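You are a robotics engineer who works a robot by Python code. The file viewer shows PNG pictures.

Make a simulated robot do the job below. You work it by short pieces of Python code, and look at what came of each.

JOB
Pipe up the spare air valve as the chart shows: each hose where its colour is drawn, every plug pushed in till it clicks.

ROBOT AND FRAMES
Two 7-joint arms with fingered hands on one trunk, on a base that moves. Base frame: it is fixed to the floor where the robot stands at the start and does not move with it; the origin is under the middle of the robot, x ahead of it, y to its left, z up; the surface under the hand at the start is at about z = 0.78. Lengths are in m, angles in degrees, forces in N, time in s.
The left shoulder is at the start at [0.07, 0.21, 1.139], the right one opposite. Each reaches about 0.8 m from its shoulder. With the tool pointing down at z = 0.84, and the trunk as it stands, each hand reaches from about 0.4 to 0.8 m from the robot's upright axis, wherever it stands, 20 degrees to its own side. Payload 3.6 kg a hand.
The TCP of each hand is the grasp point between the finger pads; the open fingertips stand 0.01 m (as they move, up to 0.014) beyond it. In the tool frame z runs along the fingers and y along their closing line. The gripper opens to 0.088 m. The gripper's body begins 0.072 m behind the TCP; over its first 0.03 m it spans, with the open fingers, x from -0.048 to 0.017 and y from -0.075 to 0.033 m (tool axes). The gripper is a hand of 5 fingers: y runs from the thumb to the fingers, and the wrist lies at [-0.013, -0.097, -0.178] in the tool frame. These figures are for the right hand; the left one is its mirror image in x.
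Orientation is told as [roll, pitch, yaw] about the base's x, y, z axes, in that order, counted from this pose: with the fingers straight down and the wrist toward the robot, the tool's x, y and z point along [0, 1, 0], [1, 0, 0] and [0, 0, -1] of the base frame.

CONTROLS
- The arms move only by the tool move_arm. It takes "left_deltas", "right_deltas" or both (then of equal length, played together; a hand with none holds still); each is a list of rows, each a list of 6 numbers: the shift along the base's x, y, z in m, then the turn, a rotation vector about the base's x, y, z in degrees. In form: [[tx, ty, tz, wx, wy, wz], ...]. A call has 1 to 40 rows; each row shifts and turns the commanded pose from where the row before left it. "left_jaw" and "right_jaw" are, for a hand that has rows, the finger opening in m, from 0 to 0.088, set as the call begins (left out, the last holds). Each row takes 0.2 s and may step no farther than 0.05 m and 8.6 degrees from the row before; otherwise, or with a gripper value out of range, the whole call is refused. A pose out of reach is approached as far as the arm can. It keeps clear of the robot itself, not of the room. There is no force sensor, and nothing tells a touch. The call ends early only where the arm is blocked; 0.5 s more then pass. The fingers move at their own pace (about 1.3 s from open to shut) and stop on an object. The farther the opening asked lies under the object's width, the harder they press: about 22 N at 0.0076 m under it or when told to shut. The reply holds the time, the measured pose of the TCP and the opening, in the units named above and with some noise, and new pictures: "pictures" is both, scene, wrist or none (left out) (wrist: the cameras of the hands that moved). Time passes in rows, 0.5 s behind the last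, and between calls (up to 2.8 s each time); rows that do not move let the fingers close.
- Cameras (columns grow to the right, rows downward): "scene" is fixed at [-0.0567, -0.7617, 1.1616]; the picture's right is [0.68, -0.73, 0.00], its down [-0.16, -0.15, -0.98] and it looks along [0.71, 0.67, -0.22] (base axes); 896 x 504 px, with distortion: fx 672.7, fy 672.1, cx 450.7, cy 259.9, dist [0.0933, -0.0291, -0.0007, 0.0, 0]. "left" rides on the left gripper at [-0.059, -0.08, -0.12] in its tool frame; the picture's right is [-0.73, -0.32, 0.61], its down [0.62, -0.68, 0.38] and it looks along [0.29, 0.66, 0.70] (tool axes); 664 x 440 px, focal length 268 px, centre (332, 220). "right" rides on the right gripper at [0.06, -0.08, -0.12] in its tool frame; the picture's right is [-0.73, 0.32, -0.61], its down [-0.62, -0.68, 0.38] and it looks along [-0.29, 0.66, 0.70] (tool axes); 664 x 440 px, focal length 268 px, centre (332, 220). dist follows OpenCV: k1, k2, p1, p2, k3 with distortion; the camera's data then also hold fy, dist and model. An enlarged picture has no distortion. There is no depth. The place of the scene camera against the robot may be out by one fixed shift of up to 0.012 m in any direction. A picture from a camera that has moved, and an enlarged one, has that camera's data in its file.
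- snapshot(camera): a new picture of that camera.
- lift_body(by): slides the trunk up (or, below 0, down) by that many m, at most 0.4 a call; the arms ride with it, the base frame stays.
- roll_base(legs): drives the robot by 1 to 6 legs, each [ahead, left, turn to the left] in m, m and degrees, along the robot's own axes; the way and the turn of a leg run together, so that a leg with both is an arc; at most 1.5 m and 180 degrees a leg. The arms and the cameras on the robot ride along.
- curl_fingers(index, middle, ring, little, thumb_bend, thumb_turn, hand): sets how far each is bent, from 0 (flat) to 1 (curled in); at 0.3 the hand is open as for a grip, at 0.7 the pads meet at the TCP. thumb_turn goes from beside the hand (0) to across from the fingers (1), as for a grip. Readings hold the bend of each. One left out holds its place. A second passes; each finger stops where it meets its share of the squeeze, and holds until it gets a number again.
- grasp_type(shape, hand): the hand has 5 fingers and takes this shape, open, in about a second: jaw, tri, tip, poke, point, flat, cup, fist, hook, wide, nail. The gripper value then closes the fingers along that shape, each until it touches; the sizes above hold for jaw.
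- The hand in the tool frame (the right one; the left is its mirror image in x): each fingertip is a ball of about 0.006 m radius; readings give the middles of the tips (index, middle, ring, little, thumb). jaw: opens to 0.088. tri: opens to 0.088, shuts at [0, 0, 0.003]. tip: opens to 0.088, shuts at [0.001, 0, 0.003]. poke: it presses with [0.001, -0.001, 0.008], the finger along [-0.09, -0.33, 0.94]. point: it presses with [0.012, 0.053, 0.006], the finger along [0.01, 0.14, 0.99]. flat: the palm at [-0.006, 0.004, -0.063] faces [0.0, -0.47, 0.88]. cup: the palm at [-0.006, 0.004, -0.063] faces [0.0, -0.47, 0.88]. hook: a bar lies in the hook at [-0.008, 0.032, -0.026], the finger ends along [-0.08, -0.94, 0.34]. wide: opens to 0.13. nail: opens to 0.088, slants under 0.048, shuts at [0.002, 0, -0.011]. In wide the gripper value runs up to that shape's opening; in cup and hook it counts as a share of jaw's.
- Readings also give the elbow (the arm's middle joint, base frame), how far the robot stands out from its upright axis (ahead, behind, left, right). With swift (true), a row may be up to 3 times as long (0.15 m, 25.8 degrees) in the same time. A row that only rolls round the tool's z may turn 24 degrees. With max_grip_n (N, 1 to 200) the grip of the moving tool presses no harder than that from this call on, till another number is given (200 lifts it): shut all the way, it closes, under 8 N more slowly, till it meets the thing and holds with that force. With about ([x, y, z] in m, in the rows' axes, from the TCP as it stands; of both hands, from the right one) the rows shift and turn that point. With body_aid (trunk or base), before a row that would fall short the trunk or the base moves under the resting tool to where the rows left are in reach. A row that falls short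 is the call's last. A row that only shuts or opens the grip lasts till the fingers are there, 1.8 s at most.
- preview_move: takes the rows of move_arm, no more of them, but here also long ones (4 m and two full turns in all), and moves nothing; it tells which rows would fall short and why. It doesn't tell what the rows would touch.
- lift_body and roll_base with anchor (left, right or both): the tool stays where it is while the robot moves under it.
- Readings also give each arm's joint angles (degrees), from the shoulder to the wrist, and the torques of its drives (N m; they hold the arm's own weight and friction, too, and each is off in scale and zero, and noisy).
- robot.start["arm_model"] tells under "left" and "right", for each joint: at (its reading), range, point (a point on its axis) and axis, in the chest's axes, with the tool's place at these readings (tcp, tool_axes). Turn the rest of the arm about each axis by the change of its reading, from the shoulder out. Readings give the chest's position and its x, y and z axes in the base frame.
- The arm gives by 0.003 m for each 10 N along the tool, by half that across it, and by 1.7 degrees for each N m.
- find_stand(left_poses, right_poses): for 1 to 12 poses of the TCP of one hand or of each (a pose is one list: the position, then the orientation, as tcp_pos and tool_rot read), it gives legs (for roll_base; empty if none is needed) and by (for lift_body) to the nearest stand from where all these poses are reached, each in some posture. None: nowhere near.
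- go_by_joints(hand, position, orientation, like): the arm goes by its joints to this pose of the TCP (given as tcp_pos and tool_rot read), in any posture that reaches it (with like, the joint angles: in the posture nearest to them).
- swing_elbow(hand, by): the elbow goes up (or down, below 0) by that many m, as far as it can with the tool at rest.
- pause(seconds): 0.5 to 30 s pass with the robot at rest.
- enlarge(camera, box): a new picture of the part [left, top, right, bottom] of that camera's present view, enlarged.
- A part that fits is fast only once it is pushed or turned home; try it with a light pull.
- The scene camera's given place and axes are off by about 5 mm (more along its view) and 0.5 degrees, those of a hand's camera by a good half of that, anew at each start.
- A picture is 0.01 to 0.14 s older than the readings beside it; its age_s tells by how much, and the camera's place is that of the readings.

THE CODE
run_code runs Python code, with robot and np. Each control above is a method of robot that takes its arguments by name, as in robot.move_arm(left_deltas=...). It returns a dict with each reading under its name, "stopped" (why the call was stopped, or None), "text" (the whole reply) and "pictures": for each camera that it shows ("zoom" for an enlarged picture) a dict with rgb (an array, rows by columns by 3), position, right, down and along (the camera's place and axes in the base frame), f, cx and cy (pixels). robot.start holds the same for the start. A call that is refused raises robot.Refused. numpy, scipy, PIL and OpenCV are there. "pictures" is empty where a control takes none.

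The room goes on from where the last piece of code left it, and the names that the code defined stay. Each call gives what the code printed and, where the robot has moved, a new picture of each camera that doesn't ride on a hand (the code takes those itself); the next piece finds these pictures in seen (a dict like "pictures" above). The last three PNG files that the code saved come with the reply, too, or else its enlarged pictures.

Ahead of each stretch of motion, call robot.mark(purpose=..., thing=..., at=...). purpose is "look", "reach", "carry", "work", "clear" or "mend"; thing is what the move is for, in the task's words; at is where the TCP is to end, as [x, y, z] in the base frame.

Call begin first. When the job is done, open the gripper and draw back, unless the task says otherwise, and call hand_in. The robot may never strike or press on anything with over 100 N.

Request:
begin()

```text
The code runs in /workdir/runs/start0.
time_s: 0.0
left_tcp_pos: [0.5159, 0.1685, 1.0802]
left_tool_rot: [0.0, 0.1, 0.0]
left_finger_gap: 0.0878
left_shape: jaw
left_bend: [0.3, 0.3, 0.3, 0.3, 0.3, 0.97]
left_fingertips: [[-0.0049, 0.048, 0.0023], [0.0091, 0.0497, 0.0031], [0.0229, 0.0496, -0.0005], [0.036, 0.049, -0.0158], [0.0002, -0.0498, 0.0005]]
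left_joint angles: [111.8, 51.2, -93.0, 115.9, 74.7, -80.9, 66.2]
left_joint torques: [12.15, -1.44, 5.37, -0.29, -0.62, 0.1, 0.07]
left_elbow: [0.2672, 0.4316, 1.2193]
right_tcp_pos: [0.4828, -0.3178, 1.1833]
right_tool_rot: [0.0, 0.1, 0.0]
right_finger_gap: 0.0876
right_shape: jaw
right_bend: [0.3, 0.3, 0.3, 0.3, 0.3, 0.97]
right_fingertips: [[0.0051, 0.0486, 0.0023], [-0.0095, 0.05, 0.0033], [-0.0227, 0.0495, -0.0003], [-0.0364, 0.0477, -0.0155], [0.0, -0.0502, 0.0002]]
right_joint angles: [-8.6, 124.2, 29.1, 106.9, 107.9, -63.7, 34.1]
right_joint torques: [6.49, 8.64, 4.99, -3.26, -0.25, 0.42, -0.09]
right_elbow: [0.1261, -0.4559, 1.3169]
trunk travel left (down, up): [-0.675, 0.265]
robot x, y, heading: [0.0017, 0.0, 0.2]
stands out: [0.579, 0.267, 0.494, 0.535]
chest position: [0.0027, -0.0002, 1.1383]
chest axes: [[1.0, 0.0, -0.0023], [0.0, 1.0, 0.0004], [0.0023, -0.0004, 1.0]]
at 0 s; pictures: scene
```

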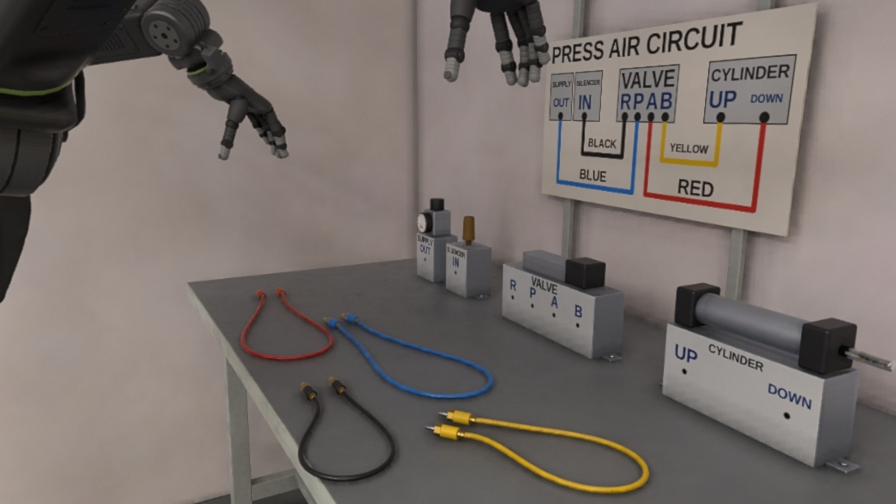

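```python
import pickle, os
from PIL import Image
print(robot.start.keys())
print(robot.start['arm_model'])
for k,v in robot.start['pictures'].items():
    print(k,{a:b for a,b in v.items() if a!='rgb'})
def save(p,name):
    Image.fromarray(p['rgb']).save(name)
P0={}
for c in ['left','right','scene']:
    r=robot.snapshot(camera=c)
    p=r['pictures'][c]; P0[c]=p
    print(c,{a:b for a,b in p.items() if a!='rgb'})
    save(p,f's_{c}.png')
print(r['text'])
```

```text
dict_keys(['stopped', 'text', 'time_s', 'left_tcp_pos', 'left_tool_rot', 'left_finger_gap', 'left_shape', 'left_bend', 'left_fingertips', 'left_joint angles', 'left_joint torques', 'left_elbow', 'right_tcp_pos', 'right_tool_rot', 'right_finger_gap', 'right_shape', 'right_bend', 'right_fingertips', 'right_joint angles', 'right_joint torques', 'right_elbow', 'trunk travel left (down, up)', 'robot x, y, heading', 'stands out', 'chest position', 'chest axes', 'pictures', 'arm_model'])
{'left': {'at': [111.79, 51.24, -93.03, 115.88, 74.72, -80.91, 66.16], 'range': [[-66.0, 170.0], [-23.0, 147.0], [-147.0, 147.0], [2.0, 144.0], [-164.0, 164.0], [-81.0, 81.0], [-172.0, 172.0]], 'point': [[0.0673, 0.1428, 0.0003], [0.0673, 0.2107, 0.0002], [0.1208, 0.2825, 0.0217], [0.2671, 0.4317, 0.0789], [0.3304, 0.3601, 0.0989], [0.4124, 0.1813, 0.1218], [0.4456, 0.1813, 0.078]], 'axis': [[0.0, -1.0, 0.0004], [-0.3734, 0.0003, 0.9277], [-0.5808, -0.7799, -0.2335], [0.3347, 0.0327, -0.9418], [-0.4142, 0.9028, -0.1158], [-0.7283, -0.4051, -0.5527], [-0.6044, -0.0002, 0.7967]], 'slides': [False, False, False, False, False, False, False], 'tcp': [0.5099, 0.1687, -0.0557], 'tool_axes': [[-0.0009, 1.0, -0.0005], [1.0, 0.0009, 0.0033], [0.0033, -0.0005, -1.0]]}, 'right': {'at': [-8.64, 124.18, 29.14, 106.95, 107.87, -63.68, 34.12], 'range':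 [[-66.0, 170.0], [-23.0, 147.0], [-147.0, 147.0], [2.0, 144.0], [-164.0, 164.0], [-81.0, 81.0], [-172.0, 172.0]], 'point': [[0.0673, -0.1419, 0.0004], [0.0673, -0.2099, 0.0004], [0.075, -0.286, 0.0515], [0.1197, -0.4556, 0.1788], [0.2099, -0.4295, 0.2054], [0.38, -0.3299, 0.2243], [0.4133, -0.3299, 0.1805]], 'axis': [[0.0, -1.0, 0.0004], [-0.989, 0.0001, 0.1479], [0.0831, -0.8271, 0.5559], [-0.3747, 0.491, 0.7865], [0.8591, 0.5029, 0.0954], [0.4468, -0.8277, 0.3395], [0.6047, -0.0003, -0.7964]], 'slides': [False, False, False, False, False, False, False], 'tcp': [0.4776, -0.3174, 0.0468], 'tool_axes': [[0.0, 1.0, -0.0004], [1.0, 0.0, 0.0036], [0.0036, -0.0004, -1.0]]}}
scene {'position': array([-0.0567, -0.7617,  1.1616]), 'right': array([ 0.6837, -0.7297,  0.    ]), 'down': array([-0.1578, -0.1479, -0.9763]), 'along': array([ 0.7125,  0.6676, -0.2163]), 'f': 672.7, 'cx': 450.7, 'cy': 259.9, 'fy': 672.1, 'dist': array([ 0.0933, -0.0291, -0.0007,  0.    ,  0.    ]), 'model': 'radial', 'age_s': 0.051}
right {'position': array([ 0.4037, -0.2576,  1.3031]), 'right': array([ 0.3227, -0.727 ,  0.6061]), 'down': array([-0.6818, -0.6227, -0.384 ]), 'along': array([ 0.6566, -0.2892, -0.6965]), 'f': 267.7, 'cx': 332.0, 'cy': 220.0, 'age_s': 0.038}
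left {'position': array([0.4347, 0.1085, 1.2021]), 'right': array([-0.3235, -0.7257, -0.6073]), 'down': array([-0.6823,  0.6235, -0.3817]), 'along': array([ 0.6556,  0.2909, -0.6969]), 'f': 267.7, 'cx': 332.0, 'cy': 220.0, 'age_s': 0.026}
left {'position': array([0.4347, 0.1085, 1.2021]), 'right': array([-0.3235, -0.7257, -0.6073]), 'down': array([-0.6823,  0.6235, -0.3817]), 'along': array([ 0.6556,  0.2909, -0.6969]), 'f': 267.7, 'cx': 332.0, 'cy': 220.0, 'age_s': 0.026}
right {'position': array([ 0.4037, -0.2576,  1.3031]), 'right': array([ 0.3227, -0.727 ,  0.6061]), 'down': array([-0.6818, -0.6227, -0.384 ]), 'along': array([ 0.6566, -0.2892, -0.6965]), 'f': 267.7, 'cx': 332.0, 'cy': 220.0, 'age_s': 0.038}
scene {'position': array([-0.0567, -0.7617,  1.1616]), 'right': array([ 0.6837, -0.7297,  0.    ]), 'down': array([-0.1578, -0.1479, -0.9763]), 'along': array([ 0.7125,  0.6676, -0.2163]), 'f': 672.7, 'cx': 450.7, 'cy': 259.9, 'fy': 672.1, 'dist': array([ 0.0933, -0.0291, -0.0007,  0.    ,  0.    ]), 'model': 'radial', 'age_s': 0.051}
taken
at 0 s; pictures: s_left.png, s_right.png, s_scene.png
```

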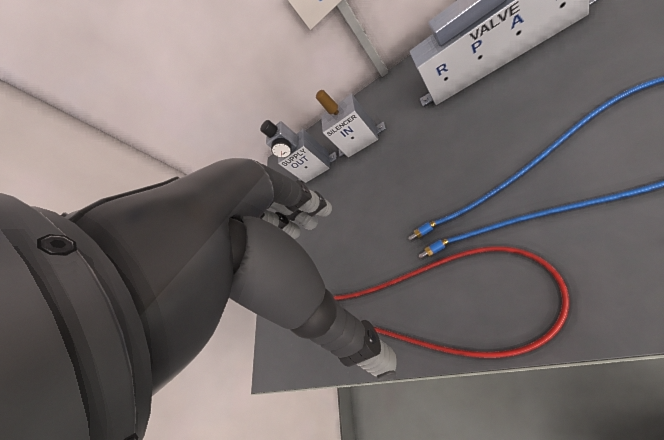

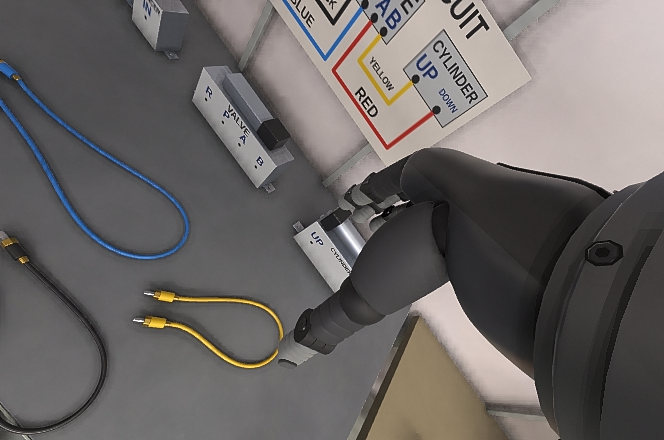

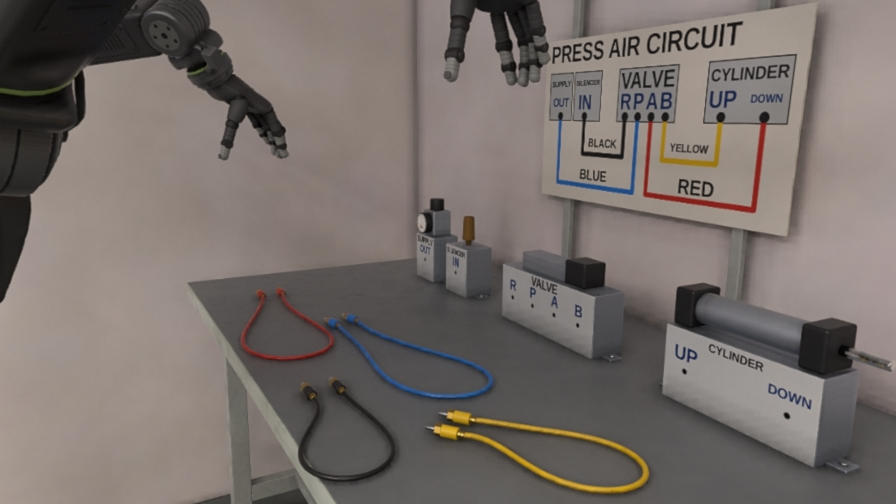

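```python
def zoom(cam,box,name=None):
    r=robot.enlarge(camera=cam,box=box)
    p=r['pictures']['zoom']
    if name: save(p,name)
    return p
Z={}
Z['chart']=zoom('scene',[530,10,830,240],'z1.png')
Z['yel']=zoom('scene',[410,390,500,455],'z2.png')
Z['valve']=zoom('scene',[490,240,640,370],'z3.png')
for k,p in Z.items(): print(k,p['rgb'].shape,{a:b for a,b in p.items() if a!='rgb'})
```

```text
chart (506, 896, 3) {'position': array([-0.0567, -0.7617,  1.1616]), 'right': array([ 0.6837, -0.7297,  0.    ]), 'down': array([-0.1578, -0.1479, -0.9763]), 'along': array([ 0.7125,  0.6676, -0.2163]), 'f': 1495.8, 'cx': -50.3, 'cy': 548.4, 'age_s': 0.051}
yel (506, 896, 3) {'position': array([-0.0567, -0.7617,  1.1616]), 'right': array([ 0.6837, -0.7297,  0.    ]), 'down': array([-0.1578, -0.1479, -0.9763]), 'along': array([ 0.7125,  0.6676, -0.2163]), 'f': 5301.2, 'cx': 414.1, 'cy': -1022.9, 'age_s': 0.051}
valve (506, 896, 3) {'position': array([-0.0567, -0.7617,  1.1616]), 'right': array([ 0.6837, -0.7297,  0.    ]), 'down': array([-0.1578, -0.1479, -0.9763]), 'along': array([ 0.7125,  0.6676, -0.2163]), 'f': 2618.9, 'cx': 5.6, 'cy': 77.5, 'age_s': 0.051}
at 0 s; pictures: z1.png, z2.png, z3.png
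```

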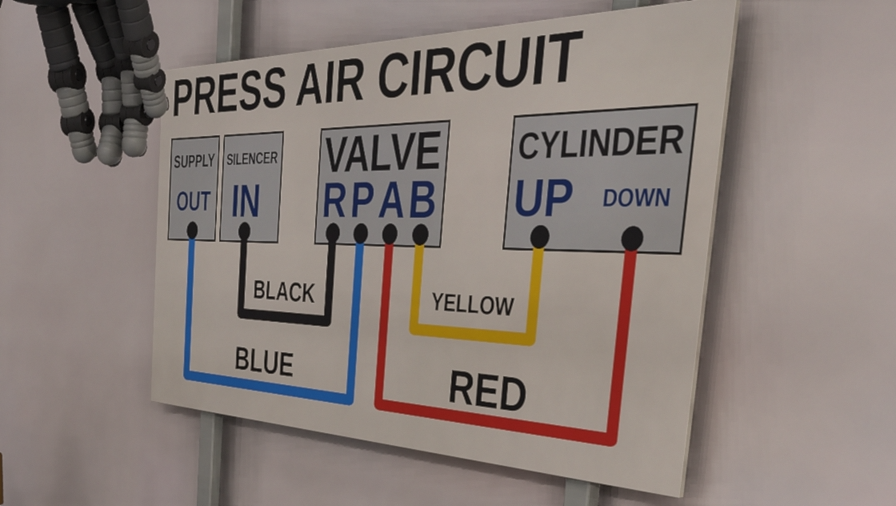

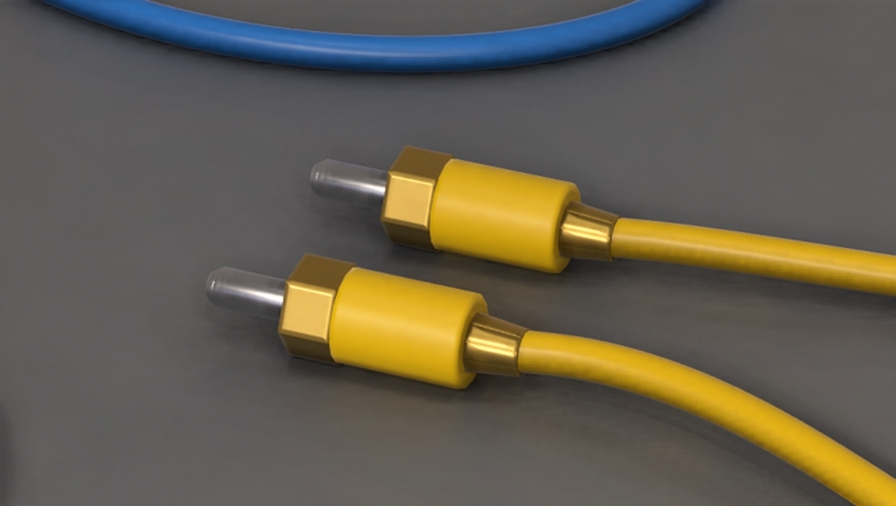

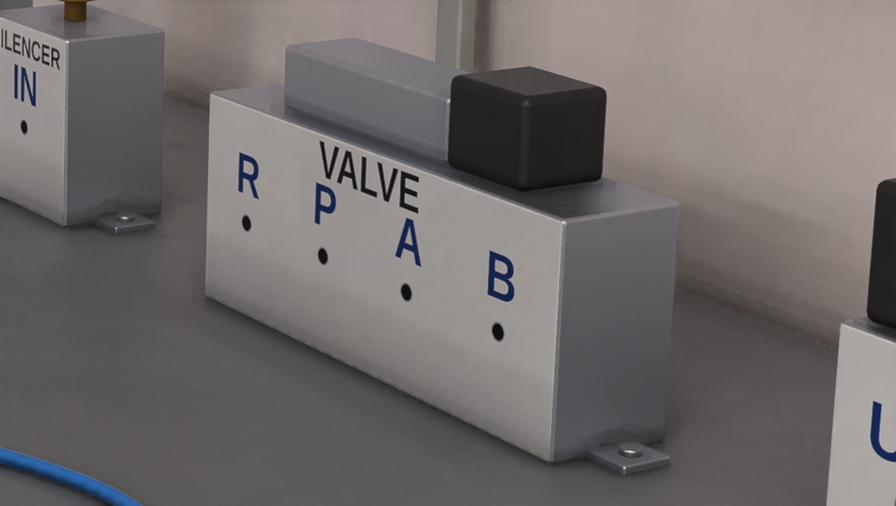

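```python
Z['sup']=zoom('scene',[400,200,520,310],'z1.png')
Z['cyl']=zoom('scene',[650,280,896,480],'z2.png')
Z['plugs']=zoom('scene',[235,280,385,410],'z3.png')
```

```text
at 0 s; pictures: z1.png, z2.png, z3.png
```

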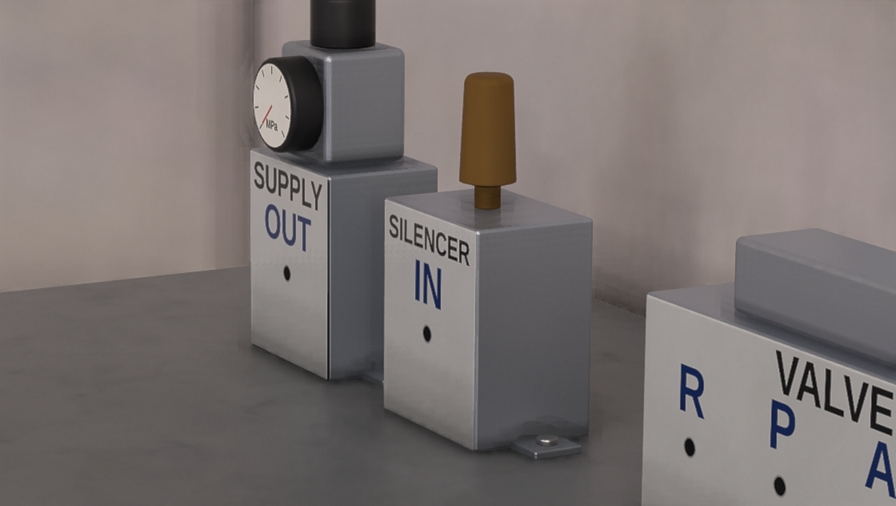

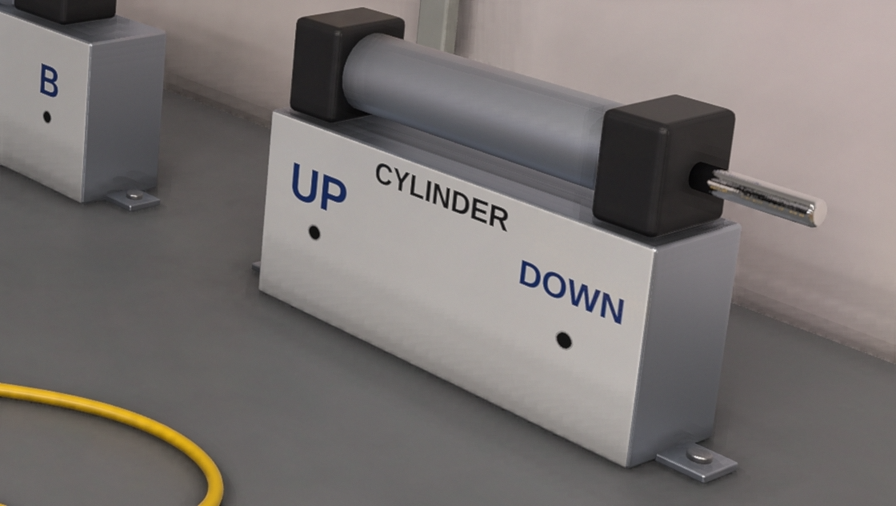

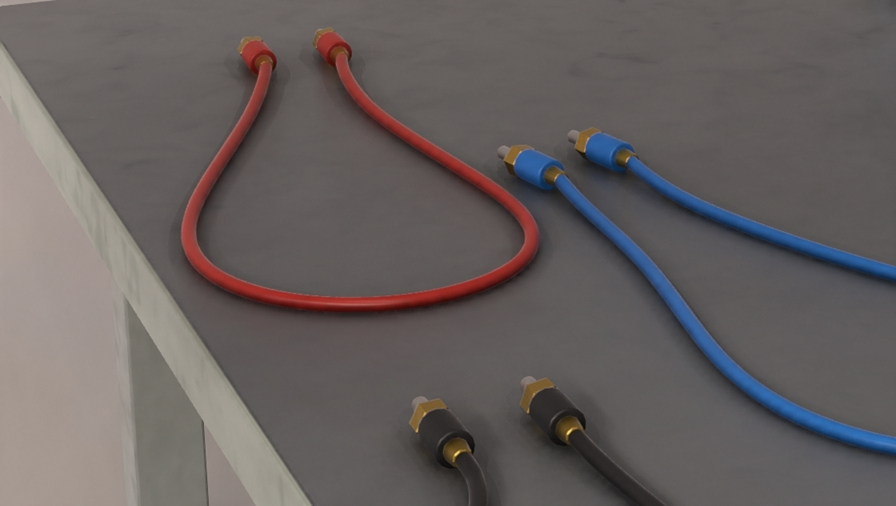

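```python
Z['Lvalve']=zoom('left',[400,0,610,120],'z1.png')
Z['Lsup']=zoom('left',[255,85,400,190],'z2.png')
Z['Rvalve']=zoom('right',[170,55,320,200],'z3.png')
for k in ['Lvalve','Lsup','Rvalve']: p=Z[k];print(k,p['rgb'].shape,{a:b for a,b in p.items() if a!='rgb'})
```

```text
Lvalve (440, 664, 3) {'position': array([0.4347, 0.1085, 1.2021]), 'right': array([-0.3235, -0.7257, -0.6073]), 'down': array([-0.6823,  0.6235, -0.3817]), 'along': array([ 0.6556,  0.2909, -0.6969]), 'f': 846.6, 'cx': -215.0, 'cy': 695.6, 'age_s': 0.026}
Lsup (440, 664, 3) {'position': array([0.4347, 0.1085, 1.2021]), 'right': array([-0.3235, -0.7257, -0.6073]), 'down': array([-0.6823,  0.6235, -0.3817]), 'along': array([ 0.6556,  0.2909, -0.6969]), 'f': 1122.0, 'cx': 350.9, 'cy': 565.7, 'age_s': 0.026}
Rvalve (440, 664, 3) {'position': array([ 0.4037, -0.2576,  1.3031]), 'right': array([ 0.3227, -0.727 ,  0.6061]), 'down': array([-0.6818, -0.6227, -0.384 ]), 'along': array([ 0.6566, -0.2892, -0.6965]), 'f': 812.5, 'cx': 596.0, 'cy': 500.7, 'age_s': 0.038}
at 0 s; pictures: z1.png, z2.png, z3.png
```

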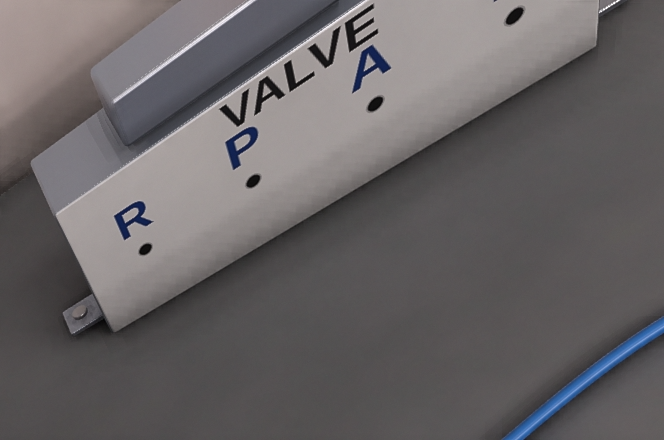

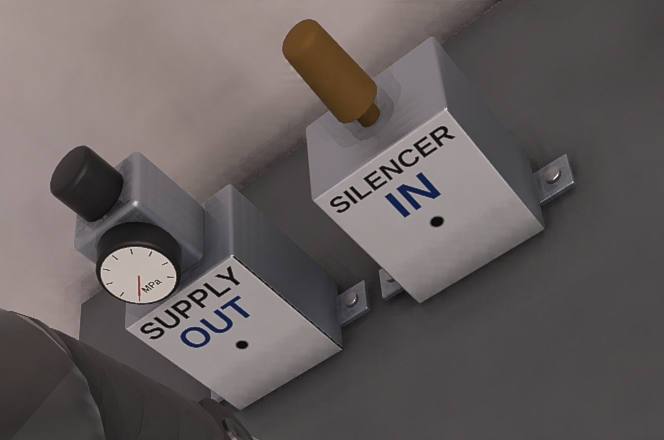

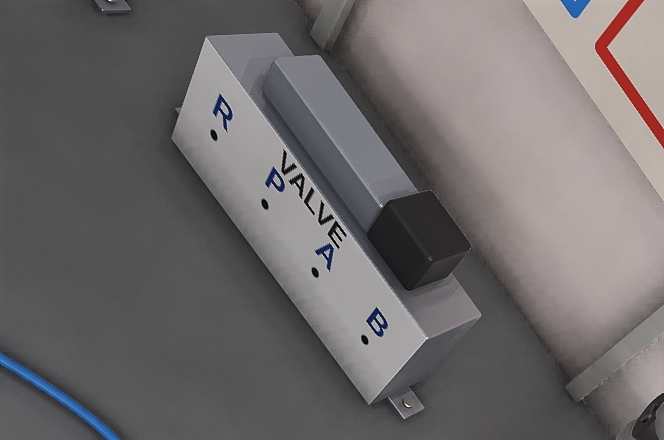

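```python
Z['Rcyl']=zoom('right',[270,200,390,300],'z1.png')
Z['Ryel']=zoom('right',[115,265,235,345],'z2.png')
Z['Lblue']=zoom('left',[385,205,475,270],'z3.png')
```

```text
at 0 s; pictures: z1.png, z2.png, z3.png
```

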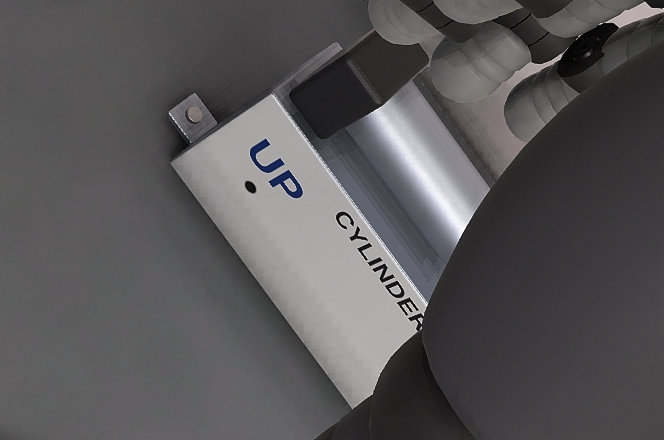

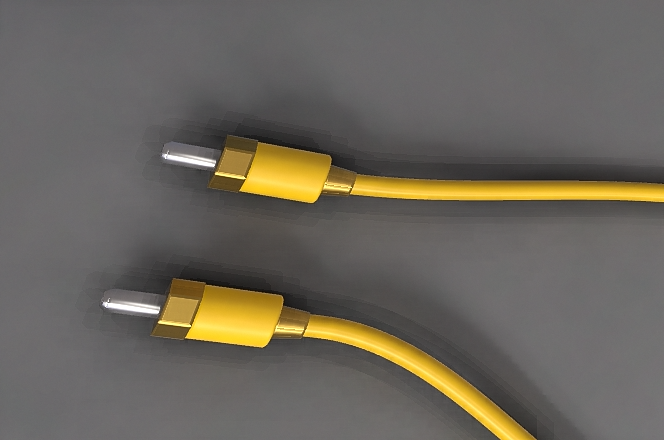

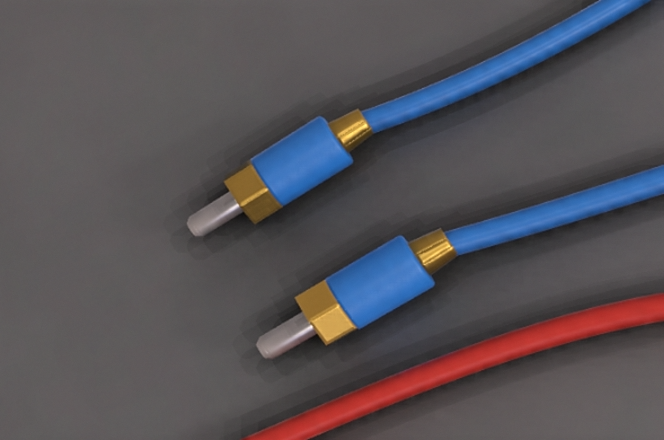

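```python
Z['Rblk']=zoom('right',[0,200,120,280],'z1.png')
Z['Rsil']=zoom('right',[110,0,230,80],'z2.png')
Z['Sblk']=zoom('scene',[280,365,370,415],'z3.png')
```

```text
at 0 s; pictures: z1.png, z2.png, z3.png
```

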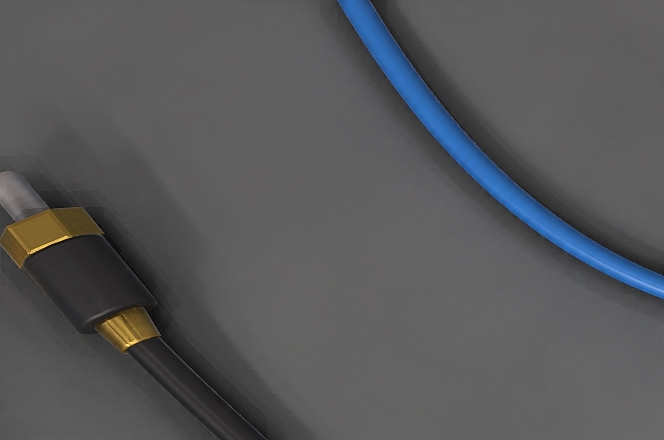

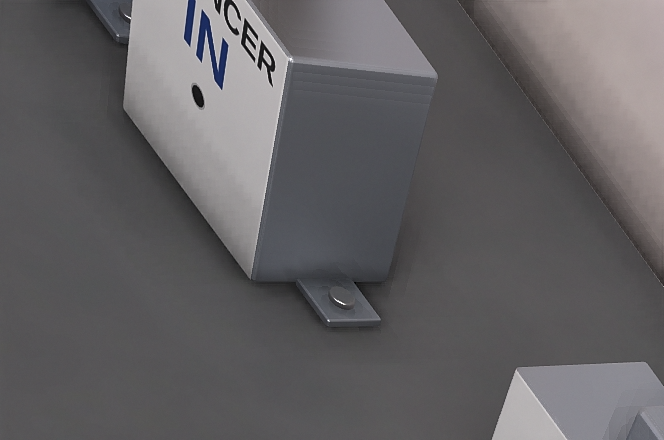

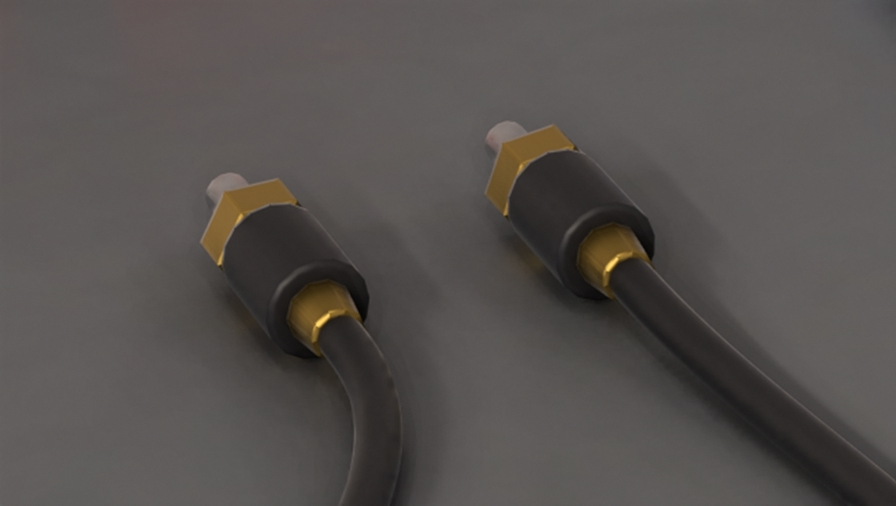

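```python
import cv2
from scipy.spatial.transform import Rotation as Rot
from scipy.optimize import least_squares
np.set_printoptions(precision=4,suppress=True,linewidth=150)
def camR(p):
    M=np.array([p['right'],p['down'],p['along']],float).T
    U,_,Vt=np.linalg.svd(M); return U@Vt
def ray(p,u,v):
    if 'dist' in p:
        K=np.array([[p['f'],0,p['cx']],[0,p.get('fy',p['f']),p['cy']],[0,0,1]])
        x,y=cv2.undistortPoints(np.array([[[u,v]]],float),K,np.array(p['dist']))[0,0]
    else: x,y=(u-p['cx'])/p['f'],(v-p['cy'])/p['f']
    d=camR(p)@np.array([x,y,1]); return np.array(p['position'],float),d/np.linalg.norm(d)
def proj(p,X):
    X=np.asarray(X,float)
    c=(X-p['position'])@camR(p)
    x,y=c[...,0]/c[...,2],c[...,1]/c[...,2]
    if 'dist' in p:
        k1,k2,p1,p2,k3=p['dist']; r2=x*x+y*y; s=1+k1*r2+k2*r2*r2
        x,y=x*s+2*p1*x*y+p2*(r2+2*x*x), y*s+p1*(r2+2*y*y)+2*p2*x*y
    return np.stack([p['f']*x+p['cx'],p.get('fy',p['f'])*y+p['cy']],-1)
def onz(p,u,v,z):
    o,d=ray(p,u,v); return o+d*(z-o[2])/d[2]
def tri(obs):
    A=np.zeros((3,3));b=np.zeros(3)
    for p,u,v in obs:
        o,d=ray(p,u,v);M=np.eye(3)-np.outer(d,d);A+=M;b+=M@o
    X=np.linalg.solve(A,b)
    res=[np.linalg.norm(np.cross(X-ray(p,u,v)[0],ray(p,u,v)[1])) for p,u,v in obs]
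    return X,np.array(res)
def blob(p,u,v,r=14):
    g=p['rgb'].astype(float).mean(2)
    u0,v0=int(round(u)),int(round(v))
    sub=g[max(v0-r,0):v0+r+1,max(u0-r,0):u0+r+1]
    lo=sub.min(); hi=np.median(sub)
    m=(sub<(lo+hi)/2).astype(np.uint8)
    n,lab,st,ce=cv2.connectedComponentsWithStats(m)
    c=np.array([u0-max(u0-r,0),v0-max(v0-r,0)])
    i=1+np.argmin(np.linalg.norm(ce[1:]-c,axis=1))
    return ce[i]+[max(u0-r,0),max(v0-r,0)]+0.5
OBS={
'OUT':[('sup',287,273),('Lsup',242,344)],
'IN':[('sup',427,333),('Lsup',437,221),('Rsil',198,96)],
'R':[('valve',247,223),('Lvalve',145,249),('Rvalve',214,135)],
'P':[('valve',323,256),('Lvalve',253,181),('Rvalve',265,204)],
'A':[('valve',406,292),('Lvalve',375,104),('Rvalve',315,272)],
'B':[('valve',498,331),('Lvalve',514,15),('Rvalve',365,340)],
'UP':[('cyl',314,232),('Rcyl',250,186)],
}
for k in OBS: OBS[k]=[(z,*blob(Z[z],u,v)) for z,u,v in OBS[k]]
OBS.update({
'vTL':[('valve',210,94),('Lvalve',57,214),('Rvalve',207,36)],
'vBL':[('valve',206,296),('Lvalve',114,333),('Rvalve',172,139)],
'vTR':[('valve',565,222),('Rvalve',427,338)],
'vBR':[('valve',553,463),('Lvalve',597,45),('Rvalve',370,405)],
'sTR':[('sup',478,232),('Lsup',446,108),('Rsil',290,60)],
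'sBR':[('sup',476,450),('Lsup',544,229),('Rsil',251,280)],
'sBL':[('sup',384,408),('Lsup',421,303),('Rsil',123,107)],
'oTR':[('sup',329,178),('Lsup',233,255)],
'oBR':[('sup',329,380),('Lsup',342,349)],
'cTL':[('cyl',274,111),('Rcyl',273,94)],
'cBL':[('cyl',259,290),('Rcyl',171,162)],
'y1tip':[('yel',311,176),('Ryel',162,152)],
'y2tip':[('yel',207,285),('Ryel',102,300)],
'y1end':[('yel',617,238),('Ryel',354,184)],
'y2end':[('yel',524,353),('Ryel',307,325)],
'b1end':[('plugs',632,162),('Lblue',367,121)],
'b2end':[('plugs',559,179),('Lblue',449,244)],
})
for k,o in OBS.items():
    X,res=tri([(Z[z],u,v) for z,u,v in o]); print(k,X,res*1000)
```

```text
OUT [0.9526 0.2598 0.8457] [1.381 1.381]
IN [0.9235 0.1324 0.8409] [ 8.0935  3.1778 10.5771]
R [ 0.861  -0.0611  0.8393] [6.538  3.2659 9.1316]
P [ 0.843  -0.1166  0.8389] [6.0951 3.2678 8.7039]
A [ 0.825  -0.1723  0.8384] [5.6836 3.2648 8.3119]
B [ 0.8069 -0.228   0.8381] [5.1778 3.2456 7.8168]
UP [ 0.7431 -0.4247  0.8387] [4.9738 4.9738]
vTL [ 0.8712 -0.0305  0.893 ] [6.6573 3.8743 9.5147]
vBL [ 0.8723 -0.0301  0.7959] [7.2725 2.9533 9.7336]
vTR [ 0.796  -0.2615  0.8943] [5.2673 5.2673]
vBR [ 0.7982 -0.2608  0.7942] [5.1216 3.1017 7.749 ]
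sTR [0.912  0.0935 0.8935] [7.2916 3.4377 9.8182]
sBR [0.9129 0.0943 0.7973] [ 7.603   3.0578 10.0944]
sBL [0.9362 0.1699 0.7983] [ 8.7376  2.8069 10.9504]
oTR [0.9409 0.2207 0.8978] [0.4505 0.4505]
oBR [0.9436 0.2229 0.8018] [1.6913 1.6913]
cTL [ 0.7534 -0.3938  0.8933] [4.6737 4.6737]
cBL [ 0.7547 -0.3935  0.7951] [5.9845 5.9845]
y1tip [ 0.498  -0.2309  0.801 ] [8.0889 8.0889]
y2tip [ 0.4614 -0.2448  0.8003] [8.0526 8.0526]
y1end [ 0.5167 -0.277   0.7997] [7.5061 7.5061]
y2end [ 0.48   -0.291   0.7989] [7.5361 7.5361]
b1end [0.6523 0.1179 0.8062] [3.9965 3.9965]
b2end [0.6155 0.1216 0.8063] [4.5942 4.5942]
at 0 s; pictures: none, as the robot has not moved
```

```python
def camof(z): return 'L' if z[0]=='L' else 'R' if z[0]=='R' else 'S'
names=list(OBS)
X0=np.array([tri([(Z[z],u,v) for z,u,v in OBS[k]])[0] for k in names])
def corr(p,c):
    q=dict(p); Rm=Rot.from_rotvec(np.radians(c[3:6])).as_matrix()@camR(p)
    q['position']=np.array(p['position'])+c[:3]; q['right'],q['down'],q['along']=Rm.T
    return q
def res(x):
    C={'S':x[:6],'L':x[6:12],'R':x[12:18]}; zt=x[18]; zp=x[19]; X=x[20:].reshape(-1,3); r=[]
    for k,P in zip(names,X):
        for z,u,v in OBS[k]:
            s=0.7 if len(k)<=3 and k[0].isupper() else 2.0
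            r+=list((proj(corr(Z[z],C[camof(z)]),P)-[u,v])/s)
        if k in('vBL','vBR','sBR','sBL','oBR','cBL'): r.append((P[2]-zt)/0.0007)
    r+=list(C['S']/[.008,.008,.008,.4,.4,.4])+list(C['L']/[.0025,.0025,.0025,.3,.3,.3])+list(C['R']/[.0025,.0025,.0025,.3,.3,.3])
    r.append((zp-.84)/1)
    return np.array(r)
s=least_squares(res,np.r_[np.zeros(18),.79,.84,X0.ravel()],x_scale='jac')
print(s.cost,s.x[:18].reshape(3,6),s.x[18])
W=dict(zip(names,s.x[20:].reshape(-1,3)))
for k in names: print(k,W[k])
CS,CL,CR=s.x[:18].reshape(3,6)
cov=np.linalg.pinv(s.jac.T@s.jac); print(np.sqrt(np.diag(cov))[:29])
print(np.round(s.fun,1))
```

```text
4.393933234085579 [[ 0.0086 -0.0023 -0.0046 -0.2635  0.0352 -0.3227]
 [ 0.0015  0.0005  0.0003  0.0211 -0.1597  0.0934]
 [-0.0023 -0.0003  0.0002  0.092   0.2443  0.0888]] 0.785357734712574
OUT [0.9842 0.2691 0.8289]
IN [0.9394 0.1362 0.8292]
R [ 0.8729 -0.0622  0.8293]
P [ 0.8539 -0.1187  0.8294]
A [ 0.835  -0.1754  0.8293]
B [ 0.8161 -0.232   0.8293]
UP [ 0.7493 -0.4306  0.8297]
vTL [ 0.8838 -0.0309  0.8834]
vBL [ 0.8844 -0.0306  0.7853]
vTR [ 0.8078 -0.2644  0.8828]
vBR [ 0.8068 -0.2652  0.7853]
sTR [0.9273 0.0963 0.8831]
sBR [0.9275 0.0968 0.7854]
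sBL [0.9529 0.175  0.7854]
oTR [0.9715 0.2283 0.8831]
oBR [0.9721 0.2292 0.7853]
cTL [ 0.7612 -0.3993  0.8837]
cBL [ 0.7614 -0.3989  0.7854]
y1tip [ 0.5008 -0.2352  0.7944]
y2tip [ 0.4637 -0.2494  0.7944]
y1end [ 0.5195 -0.2817  0.7929]
y2end [ 0.4821 -0.296   0.7929]
b1end [0.667  0.1174 0.793 ]
b2end [0.6289 0.1208 0.7935]
[0.0047 0.0053 0.0039 0.1348 0.2762 0.1881 0.0021 0.0023 0.0021 0.1981 0.2308 0.2156 0.002  0.0021 0.0021 0.1516 0.2258 0.1865 0.0046 1.     0.0066
 0.0049 0.0045 0.0056 0.0036 0.0043 0.0048 0.0026 0.0041]
[ 0.1 -0.1  0.   0.1  0.2  0.1  0.1 -0.2 -0.2 -0.1 -0.  -0.  -0.  -0.   0.1  0.1 -0.  -0.1 -0.1  0.   0.1  0.2  0.  -0.1  0.   0.1 -0.   0.1 -0.1
  0.   0.   0.   0.2 -0.1 -0.   0.   0.1 -0.   0.1 -0.3 -0.4 -0.1 -0.3  0.8  0.1 -0.1  0.2 -0.  -0.2 -0.2 -0.1 -0.2  0.1  0.4 -0.1 -0.1  0.1 -0.1
 -0.1  0.2  0.  -0.  -0.3  0.1  0.2  0.1  0.3 -0.2 -0.5  0.4  0.2 -0.2  0.4 -0.3  0.1  0.2 -0.2 -0.4  0.2 -0.1  0.4  0.1 -0.   0.  -0.  -0.1 -0.1
 -0.1  0.1 -0.1 -0.1  0.  -0.  -0.1  0.   0.3 -0.1 -0.4  0.   0.1  0.2 -0.  -0.2  0.   0.  -0.  -0.   0.  -0.   0.   0.  -0.  -0.   0.   0.1 -0.
 -0.1  0.1 -0.  -0.1  0.1 -0.   0.   0.   1.1 -0.3 -0.6 -0.7  0.1 -0.8  0.6  0.2  0.1  0.1 -0.5  0.3 -0.9 -0.1  0.1  0.3  0.8  0.3 -0. ]
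at 0 s; pictures: none, as the robot has not moved
```

```python
CC={'scene':CS,'left':CL,'right':CR}
ZT=0.785
def topview(p,z=0.789,xr=(0.2,1.1),yr=(-0.75,0.6),sc=800,grid=True):
    H=int((xr[1]-xr[0])*sc);Wd=int((yr[1]-yr[0])*sc)
    xs=xr[1]-(np.arange(H)+.5)/sc; ys=yr[1]-(np.arange(Wd)+.5)/sc
    G=np.stack(list(np.meshgrid(xs,ys,indexing='ij'))+[np.full((H,Wd),z)],-1)
    uv=proj(p,G)-0.5; dep=(G-p['position'])@camR(p)[:,2]
    c=(G-p['position'])@camR(p)
    uv[(dep<0.01)|(np.hypot(c[...,0],c[...,1])>1.7*dep)]=-10
    im=cv2.remap(p['rgb'],uv[...,0].astype(np.float32),uv[...,1].astype(np.float32),cv2.INTER_CUBIC)
    if grid:
        for x in np.arange(np.ceil(xr[0]*10)/10,xr[1],0.1):
            r=int((xr[1]-x)*sc); im[max(r,0):r+1,::3]=255; cv2.putText(im,f'{x:.1f}',(2,r-2),0,0.4,(255,255,0))
        for y in np.arange(np.ceil(yr[0]*10)/10,yr[1],0.1):
            c=int((yr[1]-y)*sc); im[::3,max(c,0):c+1]=255; cv2.putText(im,f'{y:.1f}',(c+2,12),0,0.4,(255,255,0))
    return im
S0=corr(P0['scene'],CS)
Image.fromarray(topview(S0)).save('top.png')
pc=np.array([W[k] for k in ['OUT','IN','R','P','A','B','UP']])
m=pc.mean(0);_,_,Vt=np.linalg.svd(pc-m); t=Vt[0]*np.sign(Vt[0][1]); print(t,np.degrees(np.arctan2(t[0],t[1])))
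n=np.array([t[1],-t[0],0]); print(n,(pc-m)@n,(pc-m)@t)
zc=corr(Z['cyl'],CS); o,d=ray(zc,*blob(Z['cyl'],564,340)); W['DOWN']=o+d*((m-o)@n)/(d@n); print(W['DOWN'],(W['DOWN']-m)@t)
Z['Sred']=zoom('scene',[245,280,305,310],'z1.png')
Z['Sblue']=zoom('scene',[315,305,375,335],'z2.png')
os.utime('top.png')
```

```text
[ 0.3181  0.9481 -0.0008] 18.548799244304934
[ 0.9481 -0.3181  0.    ] [ 0.0001 -0.0001 -0.0001 -0.      0.      0.0001 -0.    ] [ 0.3763  0.2361  0.0269 -0.0328 -0.0925 -0.1522 -0.3617]
[ 0.705  -0.5628  0.8298] -0.5011724989124783
at 0 s; pictures: z1.png, top.png, z2.png
```

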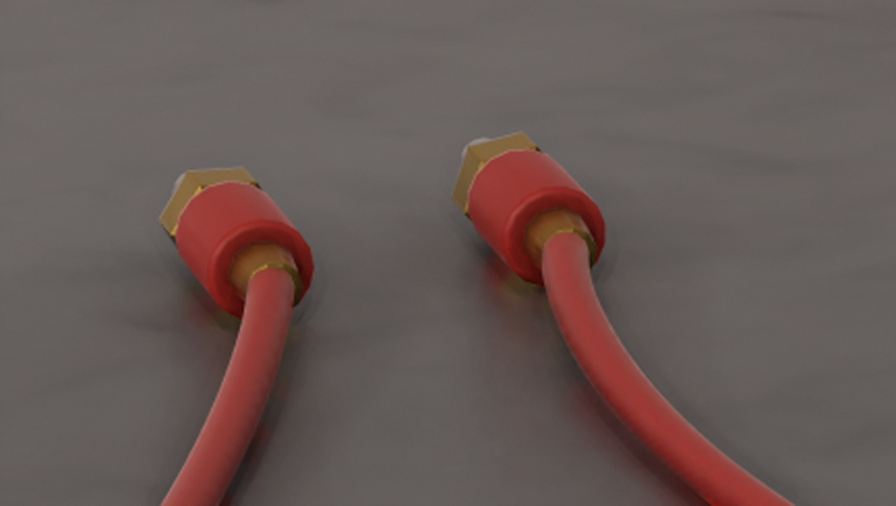

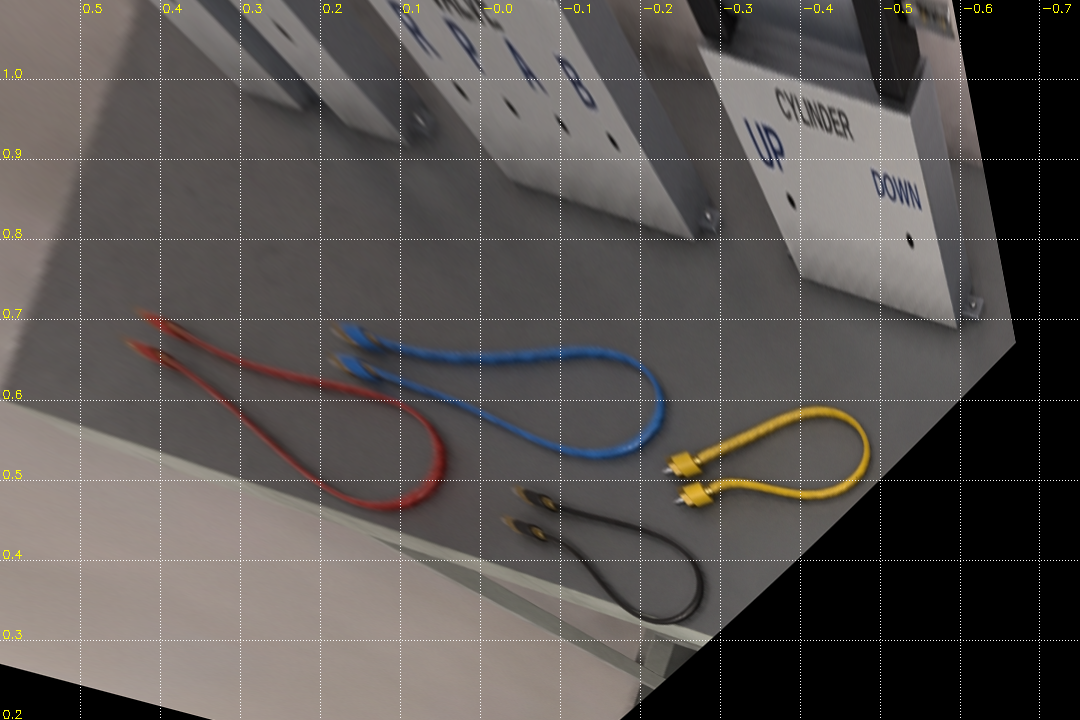

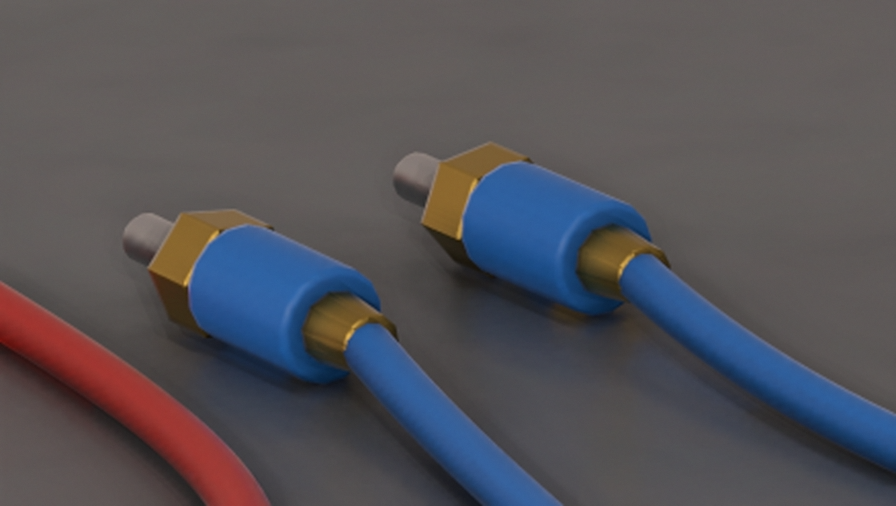

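```python
a=zoom('scene',[100,0,340,180],'z1.png')
a=zoom('right',[330,240,664,440],'z2.png')
a=zoom('left',[230,290,664,440],'z3.png')
M0=m.copy(); M0[2]=0; N=n/np.linalg.norm(n); T=np.array([-N[1],N[0],0]); RB=np.array([N,T,[0,0,1]]).T
def tob(X): return (np.asarray(X)-M0)@RB
def frb(b): return M0+np.asarray(b)@RB.T
for k in W: print(k,tob(W[k]))
L0=corr(P0['left'],CL); R0=corr(P0['right'],CR)
print('edge',[tob(onz(L0,u,v,ZT)) for u,v in [(252,392),(450,376),(660,357),(256,320)]])
print('edge',[tob(onz(R0,u,v,ZT)) for u,v in [(2,405),(32,438),(357,438),(410,315)]])
print('edge',[tob(onz(S0,u,v,ZT)) for u,v in [(188,282),(335,500)]])
print('robot',tob([0,0,0]))
```

```text
OUT [0.0001 0.3763 0.8289]
IN [-0.0001  0.2361  0.8292]
R [-0.0001  0.0269  0.8293]
P [-0.     -0.0328  0.8294]
A [ 0.     -0.0925  0.8293]
B [ 0.0001 -0.1522  0.8293]
UP [-0.     -0.3617  0.8297]
vTL [0.0004 0.06   0.8834]
vBL [0.0008 0.0604 0.7853]
vTR [ 0.0026 -0.1855  0.8828]
vBR [ 0.0018 -0.1867  0.7853]
sTR [0.0011 0.1944 0.8831]
sBR [0.0011 0.195  0.7854]
sBL [0.0003 0.2772 0.7854]
oTR [0.001  0.3336 0.8831]
oBR [0.0013 0.3347 0.7853]
cTL [ 0.0013 -0.3283  0.8837]
cBL [ 0.0013 -0.3278  0.7854]
y1tip [-0.2978 -0.2556  0.7944]
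y2tip [-0.3284 -0.2808  0.7944]
y1end [-0.2653 -0.2937  0.7929]
y2end [-0.2961 -0.3191  0.7929]
b1end [-0.2524  0.1316  0.793 ]
b2end [-0.2895  0.1227  0.7935]
DOWN [-0.     -0.5012  0.8298]
edge [array([-0.4636,  0.5789,  0.785 ]), array([-0.4666,  0.1752,  0.785 ]), array([-0.4664, -0.0241,  0.785 ]), array([-0.321 ,  0.5833,  0.785 ])]
edge [array([-0.4654, -0.2784,  0.785 ]), array([-0.4647, -0.3287,  0.785 ]), array([-0.1696, -0.7303,  0.785 ]), array([ 0.1729, -0.7184,  0.785 ])]
edge [array([-0.4637,  0.591 ,  0.785 ]), array([-0.4635, -0.3589,  0.785 ])]
robot [-0.8474 -0.1919  0.    ]
at 0 s; pictures: z1.png, z2.png, z3.png
```

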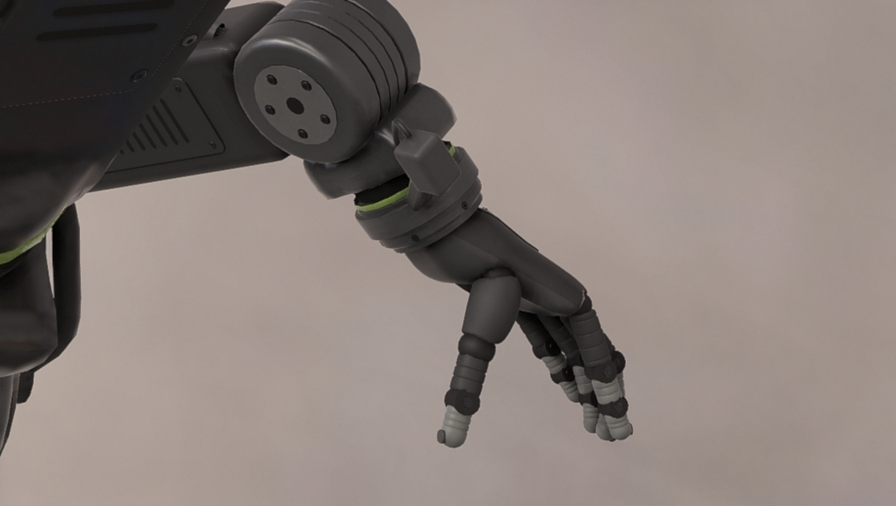

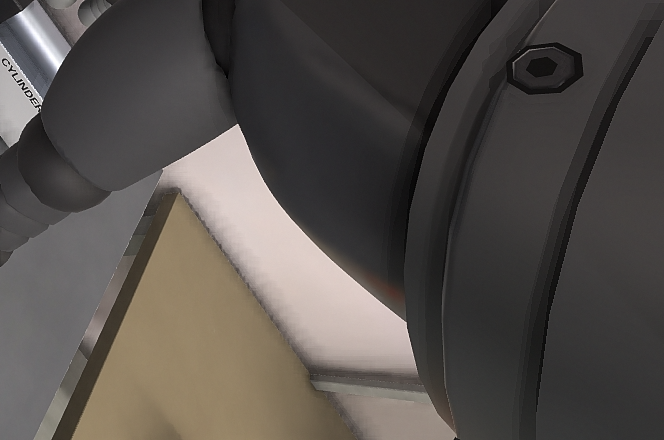

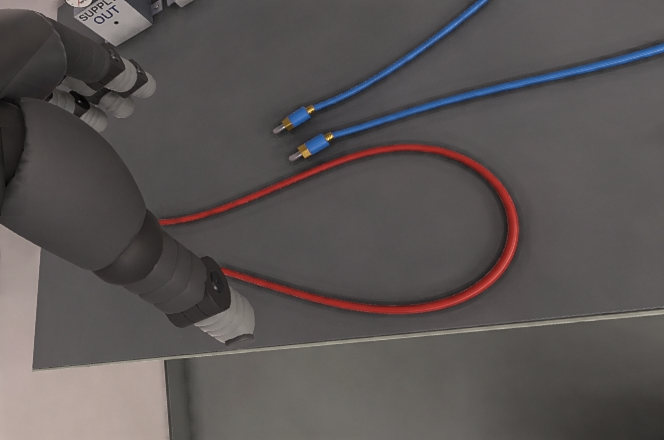

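```python
ZP=ZT+0.008
ry=corr(Z['Ryel'],CR); lb=corr(Z['Lblue'],CL); sb=corr(Z['Sblk'],CS); sr=corr(Z['Sred'],CS)
def L(p,a,b,z=ZP): return np.linalg.norm(onz(p,*a,z)-onz(p,*b,z))*1000
print('pin',L(ry,(102,300),(163,307)),'hex',L(ry,(163,307),(196,311)),'body',L(ry,(196,311),(274,321)),'ferr',L(ry,(274,321),(307,325)))
for nm,p,a,b in [('bodyD',lb,(249,160),(283,206)),('pinD',lb,(207,205),(221,224)),('hexD',lb,(224,182),(254,225)),('hoseD',lb,(500,54),(510,75))]:
    X=onz(p,*a,ZP); d=np.linalg.norm(X-p['position']); r1=ray(p,*a)[1]; r2=ray(p,*b)[1]; print(nm,np.arccos(r1@r2)*d*1000)
print('pin',L(lb,(191,229),(241,200)),'hex',L(lb,(241,200),(266,183)),'body',L(lb,(266,183),(339,139)),'ferr',L(lb,(339,139),(367,121)))
PL={}
for k,p,a,b in [('y1',ry,(162,152),(354,184)),('y2',ry,(102,300),(307,325)),('b1',lb,(191,229),(367,121)),('b2',lb,(260,351),(449,244)),('k1',sb,(504,138),(632,277)),('k2',sb,(226,190),(341,336)),('r1',sr,(478,157),(567,253)),('r2',sr,(190,190),(272,287))]:
    A=tob(onz(p,*a,ZP+.0012));B=tob(onz(p,*b,ZP)); d=A-B
    PL[k]=(A,B); print(k,A,B,np.linalg.norm(d),np.degrees(np.arctan2(d[1],d[0])))
AM=robot.start['arm_model']
def fk(q,side='right',full=False):
    a=AM[side]; Rm=np.eye(3); tt=np.zeros(3); pts=[]; axs=[]
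    for i in range(7):
        ax=np.array(a['axis'][i]); ax/=np.linalg.norm(ax); pt=np.array(a['point'][i])
        pts.append(Rm@pt+tt); axs.append(Rm@ax)
        Ri=Rot.from_rotvec(ax*np.radians(q[i]-a['at'][i])).as_matrix()
        tt=tt+Rm@(pt-Ri@pt); Rm=Rm@Ri
    P=Rm@np.array(a['tcp'])+tt; Rt=Rm@np.array(a['tool_axes']).T
    return (P,Rt,np.array(pts),np.array(axs)) if full else (P,Rt)
print(fk(AM['right']['at']))
RT0=np.array([[0,1,0],[1,0,0],[0,0,-1]],float).T
def R_of(rpy): return Rot.from_euler('xyz',rpy,degrees=True).as_matrix()@RT0
def rpy_of(Rm): return Rot.from_matrix(Rm@RT0.T).as_euler('xyz',degrees=True)
def Rz(a): return Rot.from_euler('z',a,degrees=True).as_matrix()
def gripR(ang,tilt=15,roll=0,pitch=0):
    # ang: plug heading in the bench frame (0 = into the port)
    d=np.array([1.,0,0]); a=np.radians(tilt)
    x=np.array([np.cos(a),0,np.sin(a)]); y=np.array([0,-1.,0]); z=np.cross(x,y)
    G=np.array([x,y,z]).T
    return RB@Rz(ang)@Rot.from_euler('y',-pitch,degrees=True).as_matrix()@Rot.from_euler('x',roll,degrees=True).as_matrix()@G
print(gripR(0),rpy_of(gripR(0)),rpy_of(gripR(90)))
```

```text
pin 14.195489330865875 hex 7.915886307951526 body 19.396805184883323 ferr 8.470430553389404
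bodyD 13.925766312872796
pinD 5.788127424438843
hexD 12.835516846537699
hoseD 5.372035274394285
pin 14.319029628245557 hex 7.34844304442625 body 20.28546586352512 ferr 7.749259950221621
y1 [-0.2977 -0.2556  0.7942] [-0.2653 -0.2937  0.793 ] 0.04996872453824489 130.33006125434926
y2 [-0.3284 -0.2808  0.7942] [-0.2962 -0.319   0.793 ] 0.050027522621442146 130.12125604250235
b1 [-0.264   0.1796  0.7942] [-0.2524  0.1316  0.793 ] 0.04946409610939729 103.57852064566295
b2 [-0.3003  0.1708  0.7942] [-0.2893  0.1228  0.793 ] 0.049237161484638234 102.97359392037438
k1 [-0.377  -0.0911  0.7942] [-0.3766 -0.1409  0.793 ] 0.04979084112265628 90.48597436465582
k2 [-0.4158 -0.0906  0.7942] [-0.4158 -0.1408  0.793 ] 0.05014591355348348 90.03691350895949
r1 [-0.3197  0.4116  0.7942] [-0.3208  0.3626  0.793 ] 0.04905615263087307 88.70076348864784
r2 [-0.358   0.4129  0.7942] [-0.3588  0.3644  0.793 ] 0.04850840792269784 88.99950431086673
(array([ 0.4776, -0.3174,  0.0468]), array([[ 0.    ,  1.    ,  0.0036],
       [ 1.    ,  0.    , -0.0004],
       [-0.0004,  0.0036, -1.    ]]))
[[ 0.9157 -0.3181  0.2454]
 [-0.3073 -0.9481 -0.0823]
 [ 0.2588  0.     -0.9659]] [  15.        0.     -108.5488] [ 15.       0.     -18.5488]
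at 0 s; pictures: none, as the robot has not moved
```

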